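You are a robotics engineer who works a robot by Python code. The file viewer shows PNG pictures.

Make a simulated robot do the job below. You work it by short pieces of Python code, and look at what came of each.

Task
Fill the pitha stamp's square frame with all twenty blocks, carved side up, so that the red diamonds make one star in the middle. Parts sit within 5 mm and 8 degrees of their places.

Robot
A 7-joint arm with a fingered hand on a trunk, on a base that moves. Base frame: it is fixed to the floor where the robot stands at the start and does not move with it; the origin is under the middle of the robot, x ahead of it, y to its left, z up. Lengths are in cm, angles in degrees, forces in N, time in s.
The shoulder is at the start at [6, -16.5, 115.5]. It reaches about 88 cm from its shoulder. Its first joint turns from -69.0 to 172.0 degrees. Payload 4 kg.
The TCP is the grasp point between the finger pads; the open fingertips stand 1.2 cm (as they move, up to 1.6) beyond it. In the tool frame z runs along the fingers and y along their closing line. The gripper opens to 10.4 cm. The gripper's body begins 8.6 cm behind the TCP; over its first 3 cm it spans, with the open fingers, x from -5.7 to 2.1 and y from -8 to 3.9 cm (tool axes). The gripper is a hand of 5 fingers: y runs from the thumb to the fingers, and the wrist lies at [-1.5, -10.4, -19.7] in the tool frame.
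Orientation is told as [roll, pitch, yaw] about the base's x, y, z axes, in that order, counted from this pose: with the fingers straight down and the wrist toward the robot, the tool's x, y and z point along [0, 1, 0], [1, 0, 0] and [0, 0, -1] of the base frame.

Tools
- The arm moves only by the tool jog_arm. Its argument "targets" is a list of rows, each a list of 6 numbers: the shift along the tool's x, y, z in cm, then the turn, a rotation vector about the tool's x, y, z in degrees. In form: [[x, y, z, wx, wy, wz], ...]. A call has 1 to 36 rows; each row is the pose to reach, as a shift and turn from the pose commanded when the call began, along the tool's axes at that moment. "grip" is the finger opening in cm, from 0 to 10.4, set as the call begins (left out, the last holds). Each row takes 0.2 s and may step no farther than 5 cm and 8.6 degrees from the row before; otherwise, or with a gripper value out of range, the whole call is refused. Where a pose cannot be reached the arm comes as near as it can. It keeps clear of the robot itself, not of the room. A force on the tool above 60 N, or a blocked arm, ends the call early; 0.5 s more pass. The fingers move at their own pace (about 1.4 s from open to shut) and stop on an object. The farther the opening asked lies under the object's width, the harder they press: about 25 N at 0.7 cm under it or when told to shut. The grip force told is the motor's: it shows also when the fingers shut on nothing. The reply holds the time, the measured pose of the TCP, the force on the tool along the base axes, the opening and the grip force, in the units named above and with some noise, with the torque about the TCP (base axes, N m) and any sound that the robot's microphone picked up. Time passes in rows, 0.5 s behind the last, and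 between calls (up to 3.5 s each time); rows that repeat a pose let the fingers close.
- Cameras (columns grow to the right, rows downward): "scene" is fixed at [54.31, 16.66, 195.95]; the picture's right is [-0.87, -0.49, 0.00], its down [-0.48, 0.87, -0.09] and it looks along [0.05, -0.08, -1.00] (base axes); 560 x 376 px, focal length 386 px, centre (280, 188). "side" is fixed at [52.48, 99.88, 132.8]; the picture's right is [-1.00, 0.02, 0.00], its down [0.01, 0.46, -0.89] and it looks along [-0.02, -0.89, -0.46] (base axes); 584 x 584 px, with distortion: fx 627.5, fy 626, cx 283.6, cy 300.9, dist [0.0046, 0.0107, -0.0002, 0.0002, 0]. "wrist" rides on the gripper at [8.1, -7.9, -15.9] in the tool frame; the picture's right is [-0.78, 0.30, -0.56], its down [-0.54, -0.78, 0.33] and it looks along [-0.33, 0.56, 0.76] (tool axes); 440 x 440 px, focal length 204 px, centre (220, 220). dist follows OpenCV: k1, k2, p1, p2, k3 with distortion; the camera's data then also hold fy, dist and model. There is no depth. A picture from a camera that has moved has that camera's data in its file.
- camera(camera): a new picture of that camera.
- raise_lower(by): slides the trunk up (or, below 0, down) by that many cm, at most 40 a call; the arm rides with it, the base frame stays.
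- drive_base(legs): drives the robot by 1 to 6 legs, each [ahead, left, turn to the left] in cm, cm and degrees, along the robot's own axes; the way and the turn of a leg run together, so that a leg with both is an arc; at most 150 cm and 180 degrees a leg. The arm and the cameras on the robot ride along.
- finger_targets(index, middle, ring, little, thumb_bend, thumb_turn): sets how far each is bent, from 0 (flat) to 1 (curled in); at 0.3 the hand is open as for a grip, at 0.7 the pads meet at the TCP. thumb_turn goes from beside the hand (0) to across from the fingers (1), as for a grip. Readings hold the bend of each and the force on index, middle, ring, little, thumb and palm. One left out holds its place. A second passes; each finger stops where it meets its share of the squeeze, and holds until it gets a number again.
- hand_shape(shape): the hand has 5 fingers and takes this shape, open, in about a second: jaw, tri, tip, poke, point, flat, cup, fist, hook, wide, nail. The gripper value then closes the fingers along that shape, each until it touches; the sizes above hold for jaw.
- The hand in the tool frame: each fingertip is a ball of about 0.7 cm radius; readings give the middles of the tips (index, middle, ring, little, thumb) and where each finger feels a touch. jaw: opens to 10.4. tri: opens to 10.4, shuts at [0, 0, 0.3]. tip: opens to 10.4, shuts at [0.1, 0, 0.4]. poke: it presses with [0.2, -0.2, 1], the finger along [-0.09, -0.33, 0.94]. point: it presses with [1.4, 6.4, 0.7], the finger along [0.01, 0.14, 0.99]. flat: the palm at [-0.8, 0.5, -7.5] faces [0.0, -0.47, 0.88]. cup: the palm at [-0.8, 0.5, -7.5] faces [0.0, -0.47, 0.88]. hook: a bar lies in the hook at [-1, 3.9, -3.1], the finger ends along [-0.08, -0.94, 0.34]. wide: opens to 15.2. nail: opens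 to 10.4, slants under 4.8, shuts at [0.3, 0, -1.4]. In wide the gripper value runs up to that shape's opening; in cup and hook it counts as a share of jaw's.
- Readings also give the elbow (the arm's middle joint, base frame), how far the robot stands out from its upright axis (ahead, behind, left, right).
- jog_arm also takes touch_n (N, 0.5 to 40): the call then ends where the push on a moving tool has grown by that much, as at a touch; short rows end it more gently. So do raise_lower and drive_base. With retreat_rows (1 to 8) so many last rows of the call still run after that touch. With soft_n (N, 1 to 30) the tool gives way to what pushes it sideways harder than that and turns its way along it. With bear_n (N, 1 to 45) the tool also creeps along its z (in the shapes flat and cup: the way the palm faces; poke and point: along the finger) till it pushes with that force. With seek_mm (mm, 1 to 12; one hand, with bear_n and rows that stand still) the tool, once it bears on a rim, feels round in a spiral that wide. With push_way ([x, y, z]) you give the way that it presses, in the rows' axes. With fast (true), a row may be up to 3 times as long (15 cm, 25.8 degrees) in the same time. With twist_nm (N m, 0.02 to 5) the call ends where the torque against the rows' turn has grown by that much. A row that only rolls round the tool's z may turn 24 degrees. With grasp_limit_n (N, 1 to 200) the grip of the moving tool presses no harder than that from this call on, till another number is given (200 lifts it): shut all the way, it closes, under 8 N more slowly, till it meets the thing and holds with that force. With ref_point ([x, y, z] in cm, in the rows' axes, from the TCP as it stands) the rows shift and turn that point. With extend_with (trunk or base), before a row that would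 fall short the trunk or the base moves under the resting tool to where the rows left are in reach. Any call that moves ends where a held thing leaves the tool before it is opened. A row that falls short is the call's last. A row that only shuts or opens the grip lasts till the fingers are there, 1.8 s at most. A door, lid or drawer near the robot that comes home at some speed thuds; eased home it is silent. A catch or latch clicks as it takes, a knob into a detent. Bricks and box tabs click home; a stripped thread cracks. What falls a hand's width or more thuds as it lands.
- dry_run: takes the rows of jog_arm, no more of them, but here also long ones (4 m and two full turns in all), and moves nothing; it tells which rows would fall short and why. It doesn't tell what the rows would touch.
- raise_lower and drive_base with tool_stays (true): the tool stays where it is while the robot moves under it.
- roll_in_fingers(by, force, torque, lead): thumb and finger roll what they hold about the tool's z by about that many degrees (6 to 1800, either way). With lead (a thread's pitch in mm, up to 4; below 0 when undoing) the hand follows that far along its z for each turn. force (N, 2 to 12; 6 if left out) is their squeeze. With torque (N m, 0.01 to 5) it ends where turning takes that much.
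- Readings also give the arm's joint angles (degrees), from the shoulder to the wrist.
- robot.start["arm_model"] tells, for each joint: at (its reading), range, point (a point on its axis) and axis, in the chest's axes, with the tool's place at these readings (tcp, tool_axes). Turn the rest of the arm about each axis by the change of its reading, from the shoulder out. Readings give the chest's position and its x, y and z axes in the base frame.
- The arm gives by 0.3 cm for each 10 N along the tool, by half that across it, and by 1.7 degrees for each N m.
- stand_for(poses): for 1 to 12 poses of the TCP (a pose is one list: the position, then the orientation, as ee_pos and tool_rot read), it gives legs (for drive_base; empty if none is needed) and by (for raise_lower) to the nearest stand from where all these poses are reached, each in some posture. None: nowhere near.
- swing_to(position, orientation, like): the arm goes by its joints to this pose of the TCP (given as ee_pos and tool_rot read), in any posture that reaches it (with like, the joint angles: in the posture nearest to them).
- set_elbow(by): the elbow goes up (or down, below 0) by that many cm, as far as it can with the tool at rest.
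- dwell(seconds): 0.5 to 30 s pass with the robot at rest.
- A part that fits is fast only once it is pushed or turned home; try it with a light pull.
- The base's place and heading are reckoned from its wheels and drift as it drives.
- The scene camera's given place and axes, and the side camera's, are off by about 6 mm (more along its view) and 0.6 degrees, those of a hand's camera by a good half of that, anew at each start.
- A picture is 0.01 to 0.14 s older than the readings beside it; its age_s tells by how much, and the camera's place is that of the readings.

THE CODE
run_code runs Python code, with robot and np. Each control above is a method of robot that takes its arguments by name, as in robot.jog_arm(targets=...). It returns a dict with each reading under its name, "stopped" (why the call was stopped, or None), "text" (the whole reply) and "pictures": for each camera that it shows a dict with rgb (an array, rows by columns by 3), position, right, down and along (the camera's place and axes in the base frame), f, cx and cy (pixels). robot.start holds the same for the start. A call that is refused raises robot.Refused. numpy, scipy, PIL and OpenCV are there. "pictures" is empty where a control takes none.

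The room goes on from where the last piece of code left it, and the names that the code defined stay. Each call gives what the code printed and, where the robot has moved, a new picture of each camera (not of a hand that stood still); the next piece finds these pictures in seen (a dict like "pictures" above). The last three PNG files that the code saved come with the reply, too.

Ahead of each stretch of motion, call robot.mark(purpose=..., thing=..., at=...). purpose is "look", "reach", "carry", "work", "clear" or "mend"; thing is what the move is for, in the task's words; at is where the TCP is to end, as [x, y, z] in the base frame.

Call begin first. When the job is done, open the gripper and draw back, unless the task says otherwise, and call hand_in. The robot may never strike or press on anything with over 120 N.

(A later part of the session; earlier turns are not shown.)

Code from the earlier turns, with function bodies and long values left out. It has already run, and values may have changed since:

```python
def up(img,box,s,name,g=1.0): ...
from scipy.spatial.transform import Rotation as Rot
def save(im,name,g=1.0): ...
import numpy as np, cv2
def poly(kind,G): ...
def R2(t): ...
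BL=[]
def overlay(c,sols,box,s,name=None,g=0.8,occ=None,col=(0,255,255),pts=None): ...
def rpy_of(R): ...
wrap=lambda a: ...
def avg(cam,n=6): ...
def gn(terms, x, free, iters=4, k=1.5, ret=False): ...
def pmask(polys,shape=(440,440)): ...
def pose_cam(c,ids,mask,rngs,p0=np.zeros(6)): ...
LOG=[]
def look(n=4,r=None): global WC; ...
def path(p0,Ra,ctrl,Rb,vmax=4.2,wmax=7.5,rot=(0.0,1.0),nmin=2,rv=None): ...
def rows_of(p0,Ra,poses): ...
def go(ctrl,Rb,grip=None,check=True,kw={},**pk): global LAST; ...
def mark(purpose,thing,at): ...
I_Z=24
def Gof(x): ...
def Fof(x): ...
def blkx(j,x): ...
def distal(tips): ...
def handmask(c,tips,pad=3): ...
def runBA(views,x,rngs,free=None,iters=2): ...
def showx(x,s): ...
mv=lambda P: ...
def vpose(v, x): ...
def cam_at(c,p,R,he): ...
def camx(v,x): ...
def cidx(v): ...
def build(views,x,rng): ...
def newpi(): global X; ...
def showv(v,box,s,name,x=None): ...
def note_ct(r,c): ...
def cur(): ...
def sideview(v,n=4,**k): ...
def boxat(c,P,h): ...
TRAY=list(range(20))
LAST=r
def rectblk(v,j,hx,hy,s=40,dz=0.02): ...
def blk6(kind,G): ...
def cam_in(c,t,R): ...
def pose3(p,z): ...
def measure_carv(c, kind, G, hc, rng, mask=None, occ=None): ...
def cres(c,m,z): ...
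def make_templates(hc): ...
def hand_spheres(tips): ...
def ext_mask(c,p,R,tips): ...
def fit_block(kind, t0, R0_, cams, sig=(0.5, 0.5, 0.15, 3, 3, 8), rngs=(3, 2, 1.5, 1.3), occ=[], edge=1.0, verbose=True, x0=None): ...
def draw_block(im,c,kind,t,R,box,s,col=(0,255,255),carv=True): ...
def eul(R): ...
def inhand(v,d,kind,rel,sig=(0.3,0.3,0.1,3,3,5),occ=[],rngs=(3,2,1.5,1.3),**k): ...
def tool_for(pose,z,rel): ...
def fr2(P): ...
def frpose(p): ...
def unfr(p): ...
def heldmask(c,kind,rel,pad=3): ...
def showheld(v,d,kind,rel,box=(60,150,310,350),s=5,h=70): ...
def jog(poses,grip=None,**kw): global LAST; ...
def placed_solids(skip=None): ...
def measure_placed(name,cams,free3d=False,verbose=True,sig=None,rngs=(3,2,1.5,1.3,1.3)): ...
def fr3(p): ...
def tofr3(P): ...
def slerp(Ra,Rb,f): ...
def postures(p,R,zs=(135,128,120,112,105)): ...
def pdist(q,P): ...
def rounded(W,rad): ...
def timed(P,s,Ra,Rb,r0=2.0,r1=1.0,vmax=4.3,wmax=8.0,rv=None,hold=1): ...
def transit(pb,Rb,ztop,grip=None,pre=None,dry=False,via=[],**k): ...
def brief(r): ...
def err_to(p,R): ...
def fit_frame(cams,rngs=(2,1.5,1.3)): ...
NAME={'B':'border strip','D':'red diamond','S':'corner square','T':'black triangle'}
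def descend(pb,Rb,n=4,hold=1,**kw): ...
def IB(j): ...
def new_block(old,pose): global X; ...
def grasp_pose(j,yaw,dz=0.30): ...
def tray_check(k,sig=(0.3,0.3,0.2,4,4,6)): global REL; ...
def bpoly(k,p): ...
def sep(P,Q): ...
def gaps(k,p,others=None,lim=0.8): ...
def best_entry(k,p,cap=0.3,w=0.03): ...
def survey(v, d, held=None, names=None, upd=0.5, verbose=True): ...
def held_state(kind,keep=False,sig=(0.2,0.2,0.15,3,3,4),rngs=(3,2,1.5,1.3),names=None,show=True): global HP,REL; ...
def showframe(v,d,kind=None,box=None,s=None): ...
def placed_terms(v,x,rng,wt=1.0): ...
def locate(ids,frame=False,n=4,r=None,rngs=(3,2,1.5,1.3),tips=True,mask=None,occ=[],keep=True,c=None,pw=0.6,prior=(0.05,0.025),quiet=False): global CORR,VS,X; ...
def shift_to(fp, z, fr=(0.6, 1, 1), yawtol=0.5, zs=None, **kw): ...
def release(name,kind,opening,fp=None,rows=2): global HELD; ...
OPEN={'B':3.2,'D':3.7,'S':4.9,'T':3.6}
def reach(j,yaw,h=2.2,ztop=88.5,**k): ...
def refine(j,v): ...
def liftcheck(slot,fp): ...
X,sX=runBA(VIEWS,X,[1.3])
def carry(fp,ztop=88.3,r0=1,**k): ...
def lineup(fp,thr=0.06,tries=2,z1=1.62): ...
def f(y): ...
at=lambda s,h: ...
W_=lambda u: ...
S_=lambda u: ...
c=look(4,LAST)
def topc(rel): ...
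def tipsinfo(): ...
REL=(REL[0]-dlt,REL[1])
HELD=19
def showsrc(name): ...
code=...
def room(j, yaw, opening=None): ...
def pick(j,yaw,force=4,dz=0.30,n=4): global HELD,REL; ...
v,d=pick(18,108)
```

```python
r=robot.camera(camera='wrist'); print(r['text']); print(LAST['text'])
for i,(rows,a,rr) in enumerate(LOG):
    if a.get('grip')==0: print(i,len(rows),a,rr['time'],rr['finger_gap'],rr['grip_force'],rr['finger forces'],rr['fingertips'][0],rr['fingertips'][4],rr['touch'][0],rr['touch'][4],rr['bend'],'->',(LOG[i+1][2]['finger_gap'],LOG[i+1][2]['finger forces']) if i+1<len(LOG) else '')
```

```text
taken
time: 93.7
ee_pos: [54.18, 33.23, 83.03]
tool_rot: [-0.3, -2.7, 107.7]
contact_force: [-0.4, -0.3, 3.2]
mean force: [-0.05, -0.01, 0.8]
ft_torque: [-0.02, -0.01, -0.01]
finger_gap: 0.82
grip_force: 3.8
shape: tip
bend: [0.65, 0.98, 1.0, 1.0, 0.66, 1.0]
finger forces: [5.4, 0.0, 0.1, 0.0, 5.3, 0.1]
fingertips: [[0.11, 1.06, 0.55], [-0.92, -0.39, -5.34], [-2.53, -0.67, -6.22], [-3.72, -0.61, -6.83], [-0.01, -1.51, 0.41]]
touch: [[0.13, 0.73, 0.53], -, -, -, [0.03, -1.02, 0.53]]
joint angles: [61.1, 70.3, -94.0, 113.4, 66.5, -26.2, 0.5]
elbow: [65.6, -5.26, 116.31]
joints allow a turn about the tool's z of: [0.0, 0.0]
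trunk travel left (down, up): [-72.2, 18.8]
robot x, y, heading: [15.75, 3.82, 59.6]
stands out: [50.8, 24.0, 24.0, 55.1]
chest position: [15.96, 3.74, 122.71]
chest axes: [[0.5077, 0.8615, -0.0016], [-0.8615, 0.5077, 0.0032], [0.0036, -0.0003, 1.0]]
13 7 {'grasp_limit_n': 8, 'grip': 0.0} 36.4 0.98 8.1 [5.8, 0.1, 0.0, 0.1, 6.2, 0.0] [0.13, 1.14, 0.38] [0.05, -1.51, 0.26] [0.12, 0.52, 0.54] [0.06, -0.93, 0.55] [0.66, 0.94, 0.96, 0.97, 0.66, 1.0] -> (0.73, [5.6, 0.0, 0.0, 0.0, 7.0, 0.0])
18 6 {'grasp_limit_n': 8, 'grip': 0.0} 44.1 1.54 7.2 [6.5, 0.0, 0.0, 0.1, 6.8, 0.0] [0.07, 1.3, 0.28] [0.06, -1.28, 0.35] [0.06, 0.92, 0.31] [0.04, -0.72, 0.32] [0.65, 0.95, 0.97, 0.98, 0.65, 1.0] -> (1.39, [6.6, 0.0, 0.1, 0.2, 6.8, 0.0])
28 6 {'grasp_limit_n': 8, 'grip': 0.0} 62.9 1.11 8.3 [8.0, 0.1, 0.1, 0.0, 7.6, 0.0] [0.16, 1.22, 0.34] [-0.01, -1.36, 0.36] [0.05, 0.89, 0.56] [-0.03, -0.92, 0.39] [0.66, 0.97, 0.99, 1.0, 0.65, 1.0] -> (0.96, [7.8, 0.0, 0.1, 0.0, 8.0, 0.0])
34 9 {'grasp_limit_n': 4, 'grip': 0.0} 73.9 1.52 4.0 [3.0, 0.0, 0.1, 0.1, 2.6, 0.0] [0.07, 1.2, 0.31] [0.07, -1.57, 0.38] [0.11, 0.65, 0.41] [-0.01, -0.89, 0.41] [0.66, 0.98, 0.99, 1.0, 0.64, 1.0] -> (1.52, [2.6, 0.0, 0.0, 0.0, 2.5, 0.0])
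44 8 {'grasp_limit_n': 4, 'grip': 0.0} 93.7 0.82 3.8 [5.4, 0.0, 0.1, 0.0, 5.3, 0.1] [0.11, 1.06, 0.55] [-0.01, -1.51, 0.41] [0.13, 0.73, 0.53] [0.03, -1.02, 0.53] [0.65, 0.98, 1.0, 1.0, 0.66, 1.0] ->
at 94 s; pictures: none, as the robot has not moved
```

```python
r=robot.dwell(seconds=0.5); print(r['text'])
```

```text
time: 94.2
ee_pos: [54.17, 33.23, 83.03]
tool_rot: [-0.3, -2.7, 107.7]
contact_force: [-0.1, -0.2, 3.0]
mean force: [-0.1, 0.72, 3.19]
ft_torque: [0.0, -0.01, -0.03]
finger_gap: 0.82
grip_force: 3.4
shape: tip
bend: [0.65, 0.98, 1.0, 1.0, 0.66, 1.0]
finger forces: [5.3, 0.0, 0.0, 0.0, 5.2, 0.1]
fingertips: [[0.11, 1.06, 0.55], [-0.92, -0.39, -5.34], [-2.53, -0.67, -6.22], [-3.72, -0.61, -6.83], [-0.01, -1.51, 0.41]]
touch: [[0.1, 0.66, 0.46], -, -, -, [-0.01, -0.97, 0.46]]
joint angles: [61.1, 70.3, -93.9, 113.4, 66.5, -26.2, 0.5]
elbow: [65.6, -5.26, 116.31]
trunk travel left (down, up): [-72.2, 18.8]
robot x, y, heading: [15.75, 3.82, 59.6]
stands out: [50.8, 24.0, 24.0, 55.1]
chest position: [15.95, 3.74, 122.7]
chest axes: [[0.5077, 0.8615, -0.0016], [-0.8615, 0.5077, 0.0032], [0.0035, -0.0003, 1.0]]
at 94 s; pictures: scene, wrist, side
```

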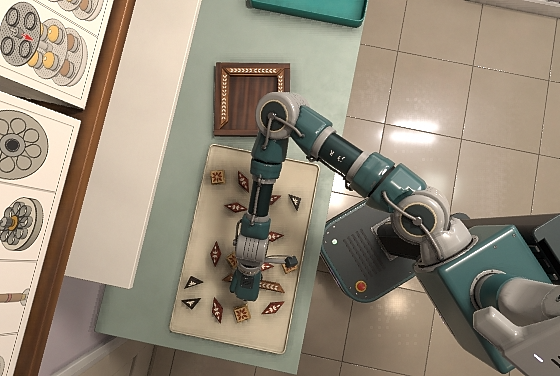

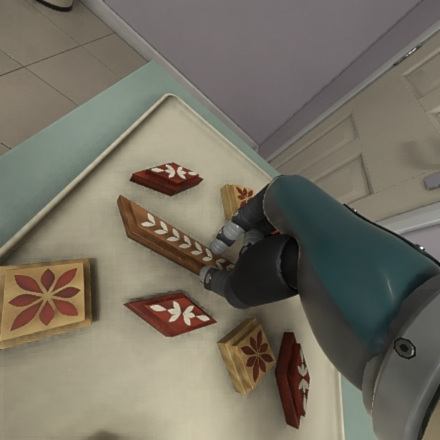

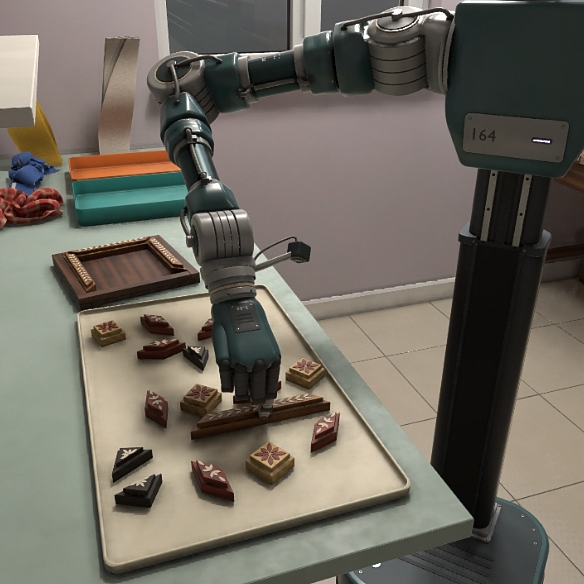

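```python
for i in [12,13,14,15,16,17,18,19,20,21,27,28,29,30,33,34,35,36,43,44]:
    rows,a,rr=LOG[i]; print(i,len(rows),np.round(rows[-1],2),a,'t',rr['time'],'gap',rr['finger_gap'],'gf',rr['grip_force'],'ff',rr['finger forces'][0],rr['finger forces'][4],'F',rr['contact_force'],rr.get('mean force'),rr['fingertips'][0],rr['fingertips'][4],rr['touch'][0],rr['touch'][4])
c=look(8); save(up(c['rgb'][225:305,185:265],14) if False else overlay(c,None,(185,225,265,305),14,g=0.65),'b.png')
d=avg('side',8); save(overlay(d,None,(235,375,295,435),18,g=0.6),'c.png')
```

```text
Traceback (most recent call last):
  File "code76", line 2, in <module>
    rows,a,rr=LOG[i]; print(i,len(rows),np.round(rows[-1],2),a,'t',rr['time'],'gap',rr['finger_gap'],'gf',rr['grip_force'],'ff',rr['finger forces'][0],rr['finger forces'][4],'F',rr['contact_force'],rr.get('mean force'),rr['fingertips'][0],rr['fingertips'][4],rr['touch'][0],rr['touch'][4])
                                                                                                                                                                                                                                                                   ~~^^^^^^^^^
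KeyError: 'touch'
at 94 s; pictures: none, as the robot has not moved
```

```python
for i in [12,13,14,15,16,17,18,19,20,21,27,28,29,30,33,34,35,36,43,44]:
    rows,a,rr=LOG[i]; T=rr.get('touch',[None]*5); print(i,len(rows),np.round(rows[-1],2),a,'t',rr['time'],'gap',rr['finger_gap'],'gf',rr['grip_force'],'ff',rr['finger forces'][0],rr['finger forces'][4],'F',rr['contact_force'],rr.get('mean force'),rr['fingertips'][0],rr['fingertips'][4],T[0],T[4])
c=look(8); save(overlay(c,None,(185,225,265,305),14,g=0.65),'b.png')
d=avg('side',8); save(overlay(d,None,(235,375,295,435),18,g=0.6),'c.png')
```

```text
12 5 [0.35 0.25 2.13 0.07 0.4  0.16] {} t 35.1 gap 3.41 gf 0.1 ff 0.1 0.0 F [-0.5, 0.0, 0.3] None [-0.02, 2.25, 0.34] [-0.03, -2.48, 0.37] None None
13 7 [-0.16 -0.25  0.13 -0.16  0.14  0.14] {'grasp_limit_n': 8, 'grip': 0.0} t 36.4 gap 0.98 gf 8.1 ff 5.8 6.2 F [0.2, 0.8, -0.2] None [0.13, 1.14, 0.38] [0.05, -1.51, 0.26] [0.12, 0.52, 0.54] [0.06, -0.93, 0.55]
14 3 [-0.01 -0.01 -1.5   0.    0.    0.  ] {} t 37.5 gap 0.73 gf 7.5 ff 5.6 7.0 F [0.5, -0.8, 0.1] None [0.08, 0.5, 0.28] [-0.14, -1.14, 0.21] [0.11, 0.17, 0.48] [-0.23, -1.21, 0.94]
15 6 [ 2.15 -1.7   1.    5.   -0.   -0.02] {} t 39.0 gap 0.72 gf 7.7 ff 6.3 7.3 F [-0.4, -0.9, -0.4] None [0.08, 0.5, 0.28] [-0.14, -1.14, 0.21] [0.13, 0.15, 0.44] [-0.34, -1.05, 1.01]
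16 2 [0. 0. 0. 0. 0. 0.] {'grip': 3.4} t 40.6 gap 3.46 gf 0.0 ff 0.0 0.0 F [-0.1, 0.5, 0.4] [-0.1, 0.03, 0.01] [0.0, 2.41, 0.36] [0.04, -2.47, 0.27] None None
17 7 [ -0.12  -0.39   0.83  -8.16  -0.19 -14.65] {} t 42.5 gap 3.48 gf 0.1 ff 0.0 0.0 F [-0.3, 0.6, -0.1] None [0.0, 2.41, 0.36] [0.04, -2.47, 0.27] None None
18 6 [ 0.01  0.   -0.07  0.36  0.11  0.12] {'grasp_limit_n': 8, 'grip': 0.0} t 44.1 gap 1.54 gf 7.2 ff 6.5 6.8 F [-0.7, -0.2, 0.5] [-0.12, 0.15, 0.3] [0.07, 1.3, 0.28] [0.06, -1.28, 0.35] [0.06, 0.92, 0.31] [0.04, -0.72, 0.32]
19 3 [-0.    0.07 -1.5   0.    0.    0.  ] {} t 45.1 gap 1.39 gf 8.1 ff 6.6 6.8 F [-0.1, 0.0, -0.8] None [0.14, 1.39, 0.38] [-0.06, -1.14, 0.27] [0.11, 0.94, 0.45] [0.08, -0.69, 0.39]
20 12 [ 5.27 30.91  0.21  1.11 -0.49  6.38] {} t 48.5 gap 1.35 gf 8.3 ff 6.4 6.6 F [0.9, -0.1, -0.6] None [0.07, 1.23, 0.4] [0.13, -1.13, 0.35] [0.08, 0.9, 0.29] [0.11, -0.76, 0.34]
21 5 [ 0.03 -0.01  0.7  -0.8  -0.56 -2.81] {} t 49.6 gap 1.35 gf 7.8 ff 6.4 6.5 F [0.2, -0.2, -0.6] None [0.07, 1.23, 0.4] [0.13, -1.13, 0.35] [0.17, 0.88, 0.31] [0.15, -0.63, 0.3]
27 5 [-0.15 -0.12  1.94 -0.56 -0.07  0.3 ] {} t 61.2 gap 3.1 gf 0.1 ff 0.0 0.0 F [-0.4, -0.2, -0.6] None [0.06, 2.34, 0.39] [-0.04, -2.31, 0.32] None None
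28 6 [-0.15 -0.11 -0.05  0.26  0.23 -0.19] {'grasp_limit_n': 8, 'grip': 0.0} t 62.9 gap 1.11 gf 8.3 ff 8.0 7.6 F [-0.5, 0.6, 1.2] [0.1, 0.16, 1.01] [0.16, 1.22, 0.34] [-0.01, -1.36, 0.36] [0.05, 0.89, 0.56] [-0.03, -0.92, 0.39]
29 3 [ 0.    0.07 -1.5   0.    0.    0.  ] {} t 63.9 gap 0.96 gf 8.0 ff 7.8 8.0 F [-0.3, 0.5, -0.7] None [0.16, 1.22, 0.34] [-0.01, -1.36, 0.36] [0.1, 0.73, 0.49] [0.02, -0.93, 0.35]
30 21 [-14.66 -68.    -4.67   0.93  -2.12  80.21] {} t 66.7 gap 0.03 gf 4.9 ff 0.0 0.0 F [0.8, 0.7, -1.0] None [0.1, 0.62, 0.47] [0.02, -0.67, 0.27] None None
33 7 [  0.21  -0.52   1.07 -34.19  -0.04  -0.05] {'grip': 2.8} t 72.0 gap 2.79 gf 0.2 ff 0.0 0.1 F [-0.6, -0.4, 0.0] None [0.05, 2.07, 0.36] [0.0, -2.16, 0.26] None None
34 9 [-0.09  0.07 -0.08  0.    0.    0.  ] {'grasp_limit_n': 4, 'grip': 0.0} t 73.9 gap 1.52 gf 4.0 ff 3.0 2.6 F [0.6, -0.1, 1.1] [-0.18, -0.19, 0.67] [0.07, 1.2, 0.31] [0.07, -1.57, 0.38] [0.11, 0.65, 0.41] [-0.01, -0.89, 0.41]
35 6 [-0.01  1.52 -2.23 31.85 -1.15  3.81] {} t 75.9 gap 1.52 gf 3.8 ff 2.6 2.5 F [-0.4, 0.5, -0.3] None [0.07, 1.2, 0.31] [0.07, -1.57, 0.38] [0.11, 0.58, 0.33] [-0.03, -0.94, 0.27]
36 16 [-31.12 -20.01  -0.82   2.52  -0.87  33.05] {} t 80.0 gap 1.48 gf 4.1 ff 2.9 3.0 F [-0.4, 0.4, -0.7] None [0.07, 1.2, 0.31] [-0.02, -1.52, 0.25] [0.09, 0.63, 0.2] [0.01, -0.94, 0.32]
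43 5 [-0.06 -0.11  1.93 -0.32 -0.19  0.09] {} t 91.1 gap 3.04 gf 0.1 ff 0.0 0.0 F [-0.4, -0.6, 0.2] None [-0.03, 2.23, 0.37] [0.03, -2.36, 0.37] None None
44 8 [-0.02  0.18  0.21  0.24  0.16  0.09] {'grasp_limit_n': 4, 'grip': 0.0} t 93.7 gap 0.82 gf 3.8 ff 5.4 5.3 F [-0.4, -0.3, 3.2] [-0.05, -0.01, 0.8] [0.11, 1.06, 0.55] [-0.01, -1.51, 0.41] [0.13, 0.73, 0.53] [0.03, -1.02, 0.53]
at 94 s; pictures: b.png, c.png
```

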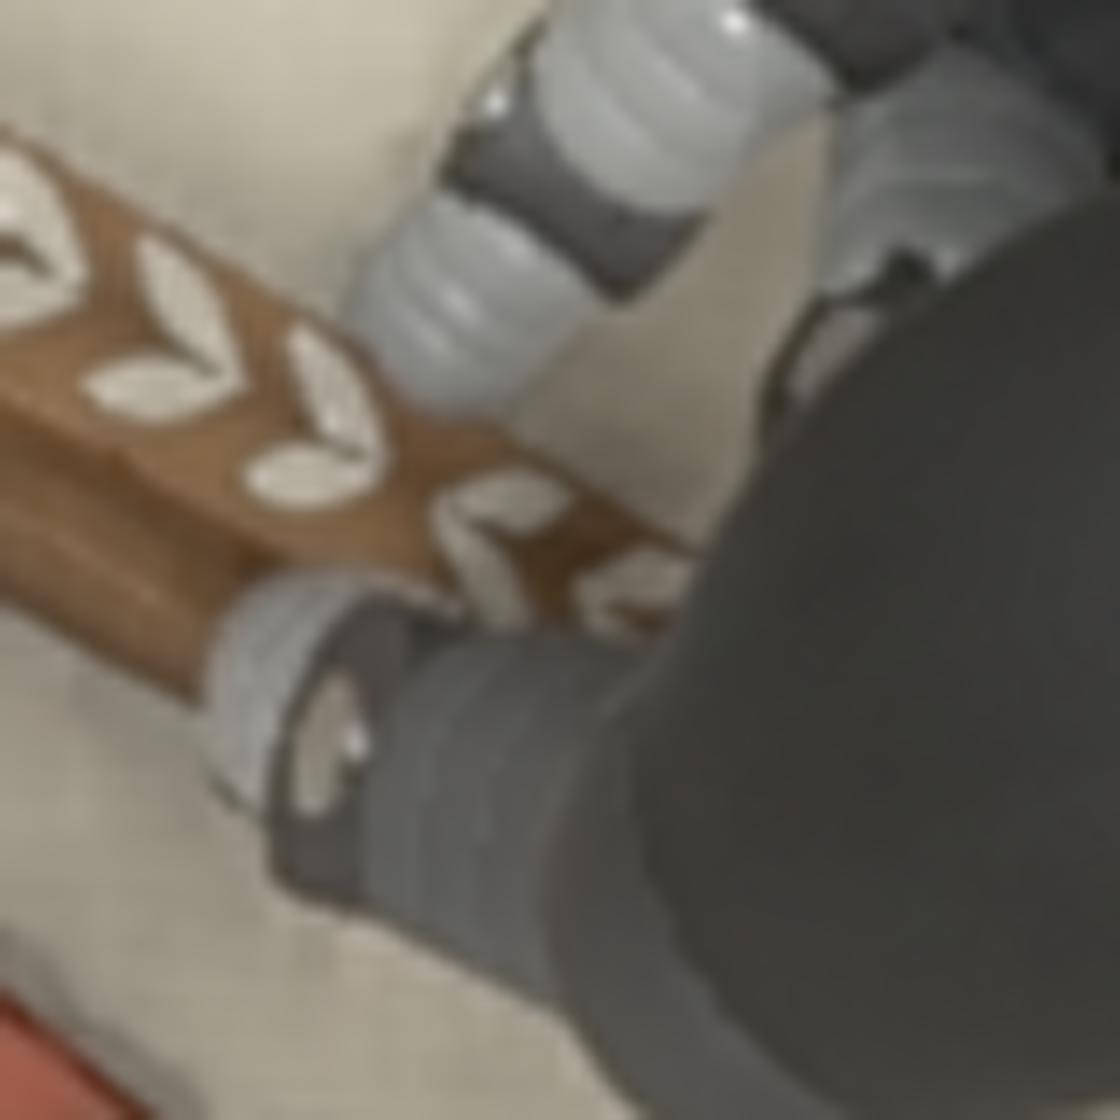

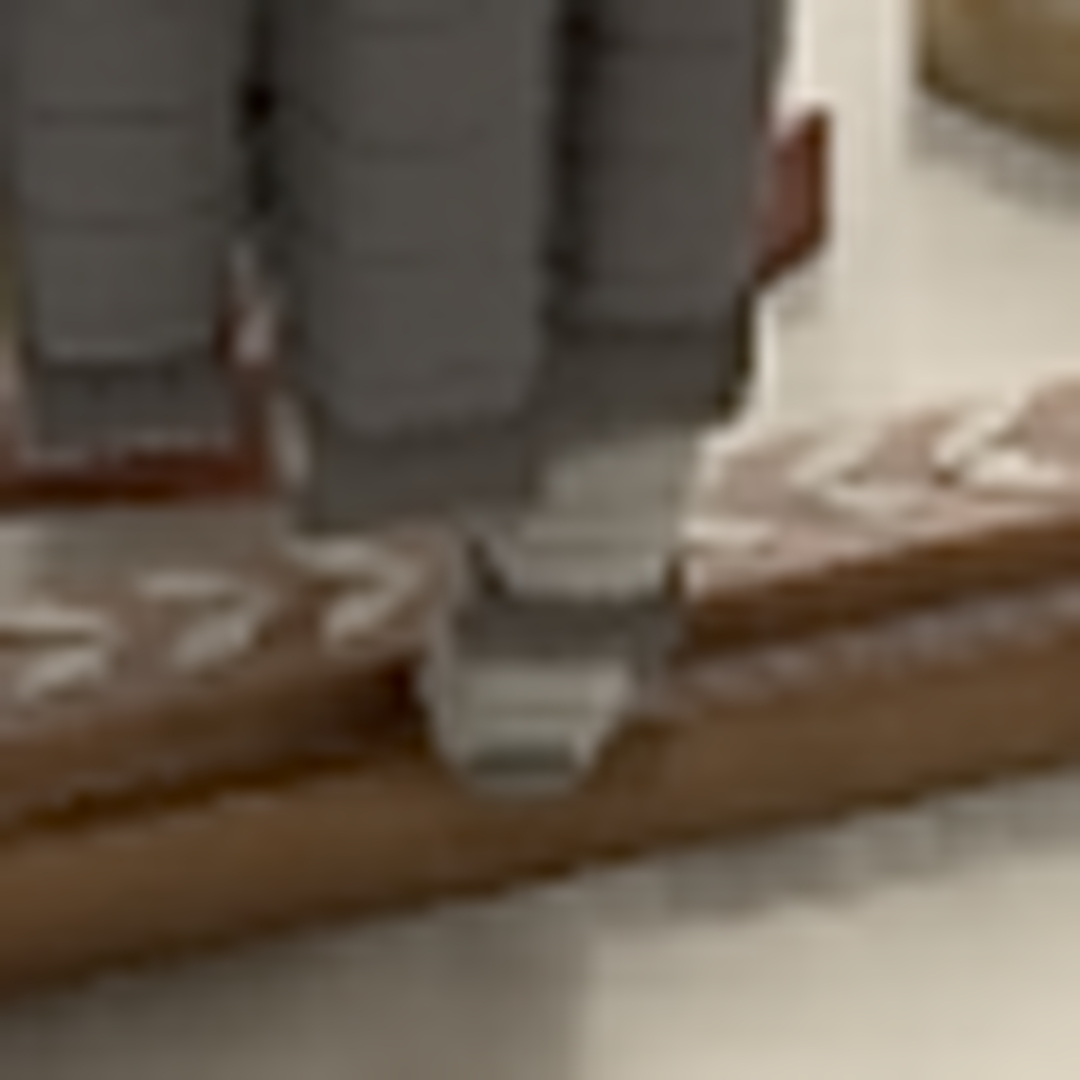

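```python
eBW=best_entry('B',[0,8.4,180]); print(eBW,gaps('B',eBW))
ph,Rh=tool_for(unfr(eBW),X[31]+0.5,REL); mark('carry',NAME['B'],ph)
p0,Ra=cur(); jog([(p0+[0,0,z],Ra) for z in (0.25,0.6)]); v,d=tray_check('B'); print(LAST['fingertips'][0],LAST['fingertips'][4],LAST['grip_force'],LAST['bend'])
```

```text
[  0.     8.33 180.  ] {'wN': 0.172, 'wS': 0.179, 'wW': 0.139, 'BS': 0.153, 'BN': 0.16}
2 rows
  t 94.9   F [-0.1, 0.6, -0.7]  gap 0.78 ff 4.2 4.3 q [ 62.  70. -94. 114.  67. -27.   0.] elb [ 66.  -5. 116.] chz 122.7
   ['touch: [[0.08, 0.6, 0.53], -, -, -, [-0.02, -1.02, 0.48]]']
  locate [ 0.05 -0.01  0.03  0.04 -0.   -0.16] +- [0.   0.   0.   0.02 0.01 0.01] med 0.74 n 898
 fit B [-0.01  0.02 -0.05 -0.79  0.02  1.47] +- [0.   0.   0.   0.12 0.04 0.04] [(230, 0.27), (223, 0.42), (212, 0.35), (257, 0.26)]
 block at [54.15 33.19 81.03] [  -1.64   -0.01 -160.82]  top centre in tool [-0.01 -0.21  0.39]
[0.11, 1.06, 0.55] [0.01, -1.61, 0.29] 4.3 [0.65, 0.98, 1.0, 1.0, 0.66, 1.0]
at 95 s; pictures: scene, wrist, side, b.png, c.png
```

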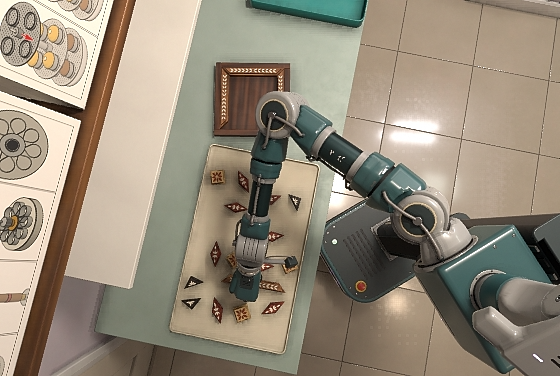

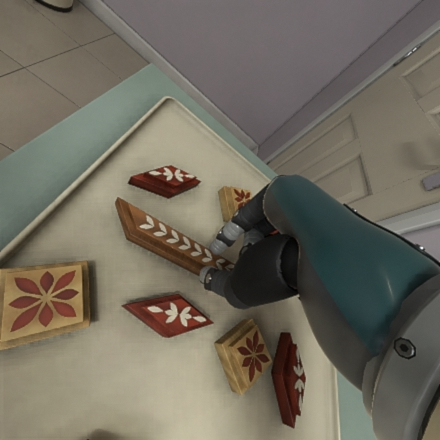

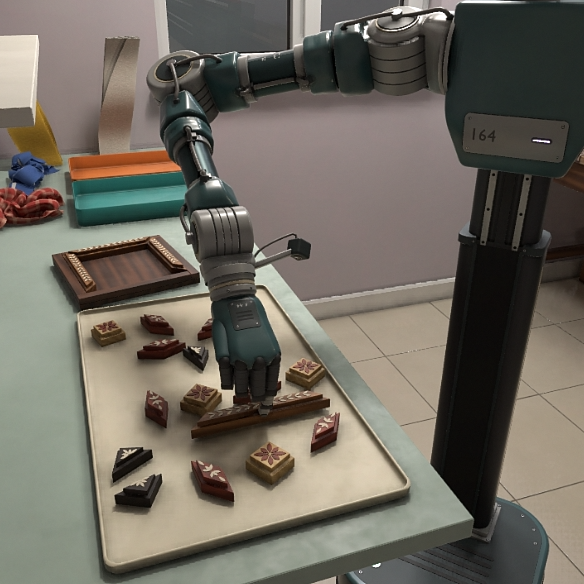

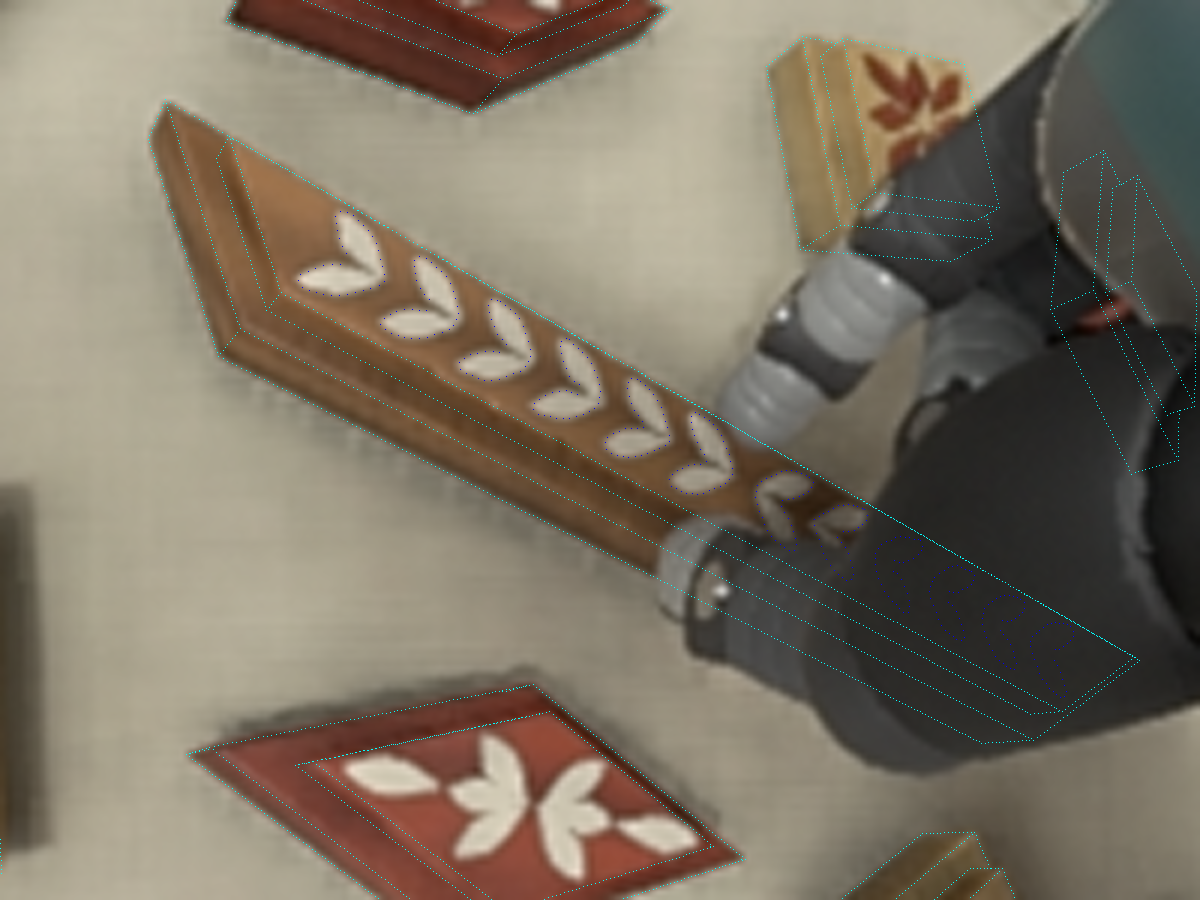

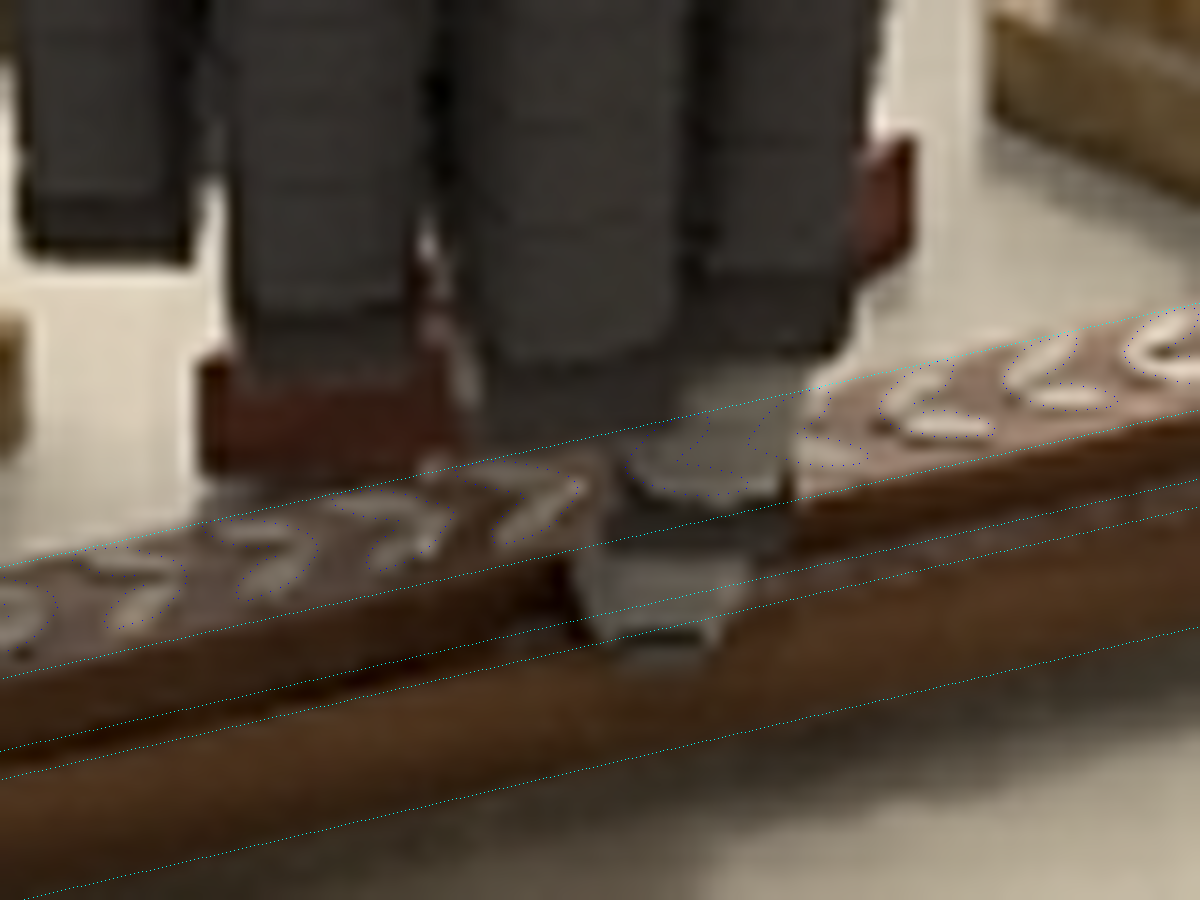

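```python
rel0=REL; c0=look(8)['rgb'].astype(float); LAST=robot.dwell(seconds=2); brief(LAST); v,d=tray_check('B'); c1=look(8)['rgb'].astype(float)
print(topc(rel0),topc(REL),np.degrees(Rot.from_matrix(rel0[1].T@REL[1]).as_rotvec()))
save(up(np.clip(128+3*(c1-c0),0,255).astype(np.uint8)[180:330,90:290],6),'c.png')
```

```text
t 96.9   F [-0.1, -0.4, -0.7] [-0.03, -0.18, -0.58] gap 0.93 ff 4.5 4.5 q [ 62.  70. -94. 114.  67. -27.   0.] elb [ 66.  -5. 116.] chz 122.7
   ['touch: [[0.11, 0.58, 0.49], -, -, -, [0.07, -1.02, 0.39]]']
  locate [ 0.05 -0.02  0.04  0.04  0.   -0.15] +- [0.   0.   0.   0.02 0.01 0.01] med 0.76 n 896
 fit B [ 0.06 -0.02  0.02  0.12 -0.56 -2.29] +- [0.   0.   0.   0.12 0.04 0.04] [(232, 0.33), (215, 0.45), (216, 0.34), (268, 0.22)]
 block at [54.09 33.19 81.06] [  -1.54   -0.63 -163.07]  top centre in tool [ 0.05 -0.19  0.37]
[-0.01 -0.21  0.39] [ 0.05 -0.19  0.37] [ 0.12 -0.56 -2.29]
Traceback (most recent call last):
  File "code79", line 3, in <module>
    save(up(np.clip(128+3*(c1-c0),0,255).astype(np.uint8)[180:330,90:290],6),'c.png')
         ~~^^^^^^^^^^^^^^^^^^^^^^^^^^^^^^^^^^^^^^^^^^^^^^^^^^^^^^^^^^^^^^^^^
TypeError: up() missing 2 required positional arguments: 's' and 'name'
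at 97 s; pictures: scene, wrist, side, b.png, c.png
```

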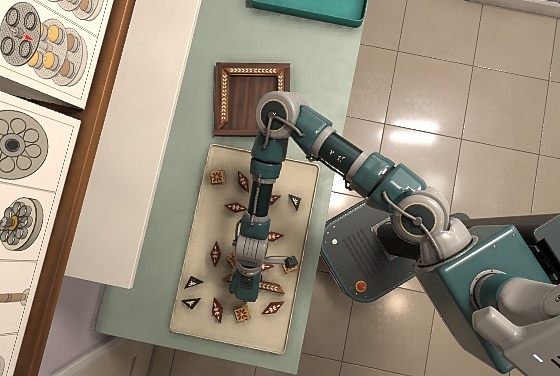

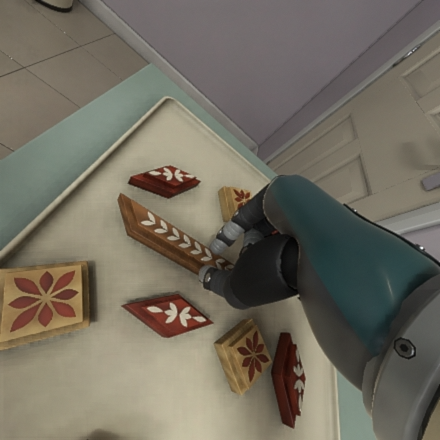

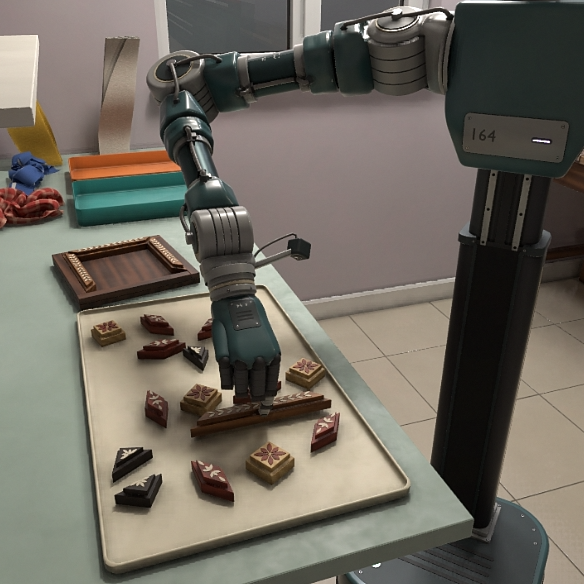

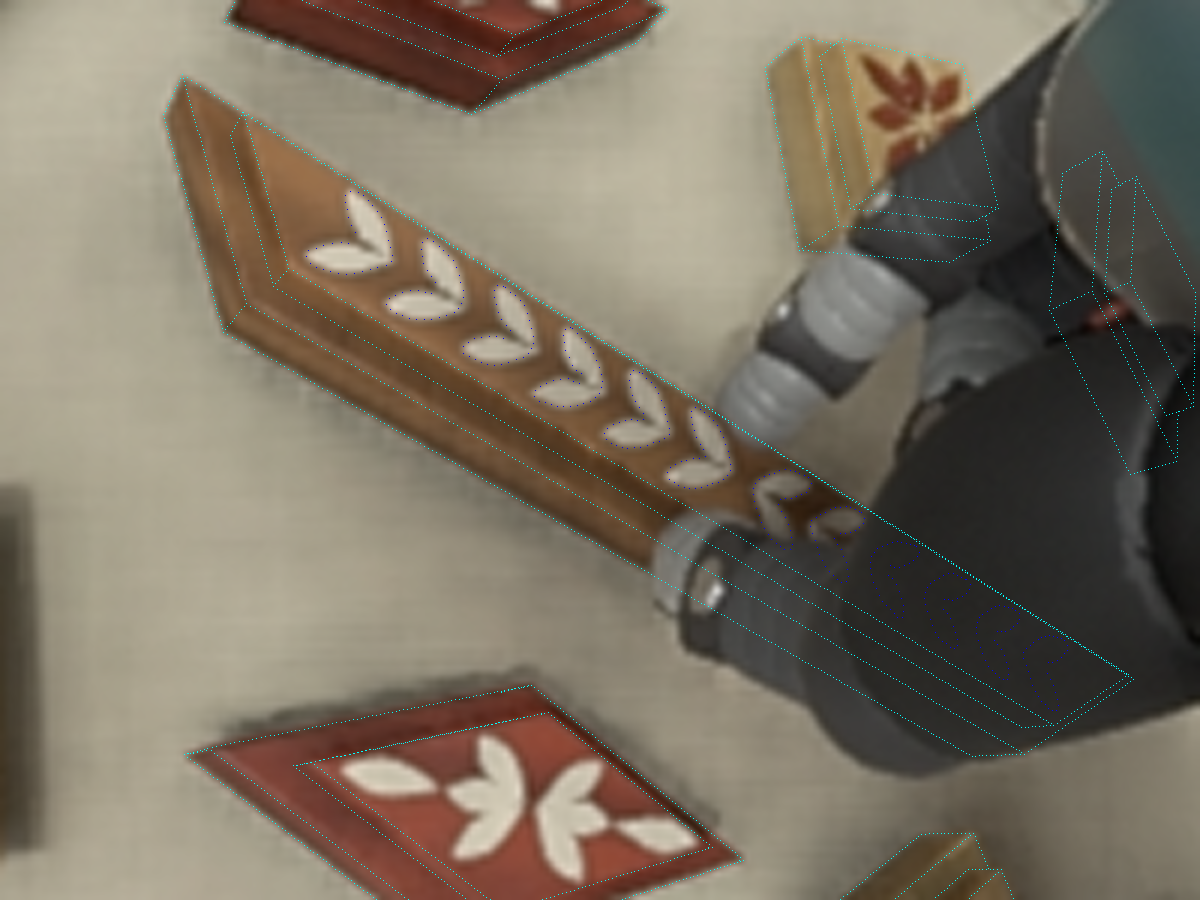

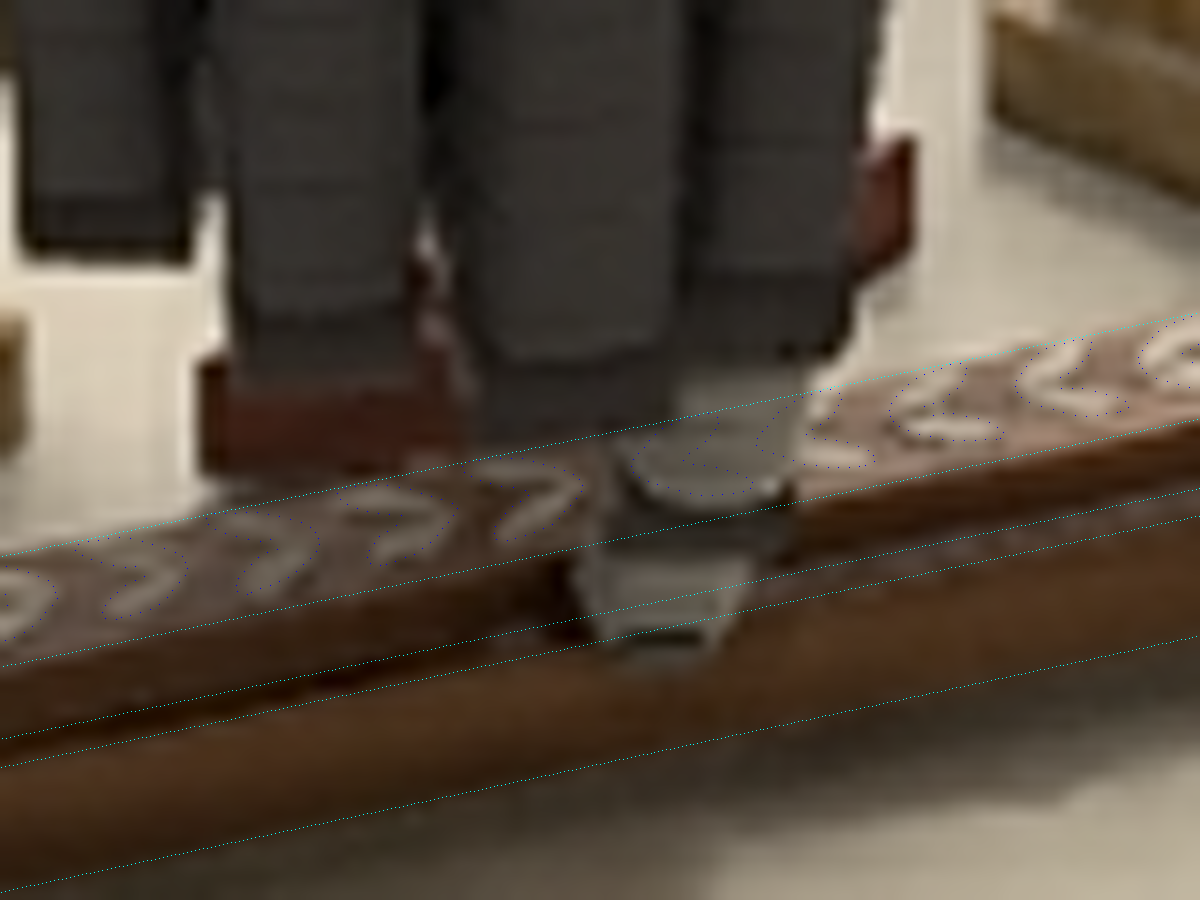

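```python
v,d=carry(eBW,ztop=87.4,vmax=3.2); print(LAST['fingertips'][0],LAST['fingertips'][4])
```

```text
19 rows
  t 101.7   F [0.4, -0.3, -0.3]  gap 0.91 ff 4.4 4.5 q [  72.  106. -112.   72.  150.  -67. -121.] elb [ 58. -22. 124.] chz 122.67
   ['touch: [[0.1, 0.61, 0.32], -, -, -, [0.06, -1.0, 0.37]]']
  locate [-0.08  0.05 -0.11 -0.1   0.05 -0.1 ] +- [0.   0.   0.   0.01 0.01 0.01] med 0.52 n 1490
 fit B [-0.03 -0.01  0.    1.83 -0.1   1.4 ] +- [0.   0.   0.01 0.15 0.06 0.05] [(182, 0.91), (219, 0.44), (160, 0.53), (35, 0.28)]
 block at [77.56 -7.1  83.99] [   2.16   -0.26 -150.38]  top centre in tool [ 0.02 -0.19  0.37]
 survey {'BS': [-0.0, -0.0, 0.09], 'BN': [-0.03, -0.0, -0.18]}
 IN FRAME [  -0.03    8.25 -178.72] above floor 2.73 tilt [ 2.16 -0.26] {'wN': 0.237, 'wS': 0.119, 'wW': 0.01, 'BS': -0.091, 'BN': 0.227}
[0.03, 1.09, 0.53] [-0.02, -1.48, 0.3]
at 102 s; pictures: scene, wrist, side, b.png, c.png
```

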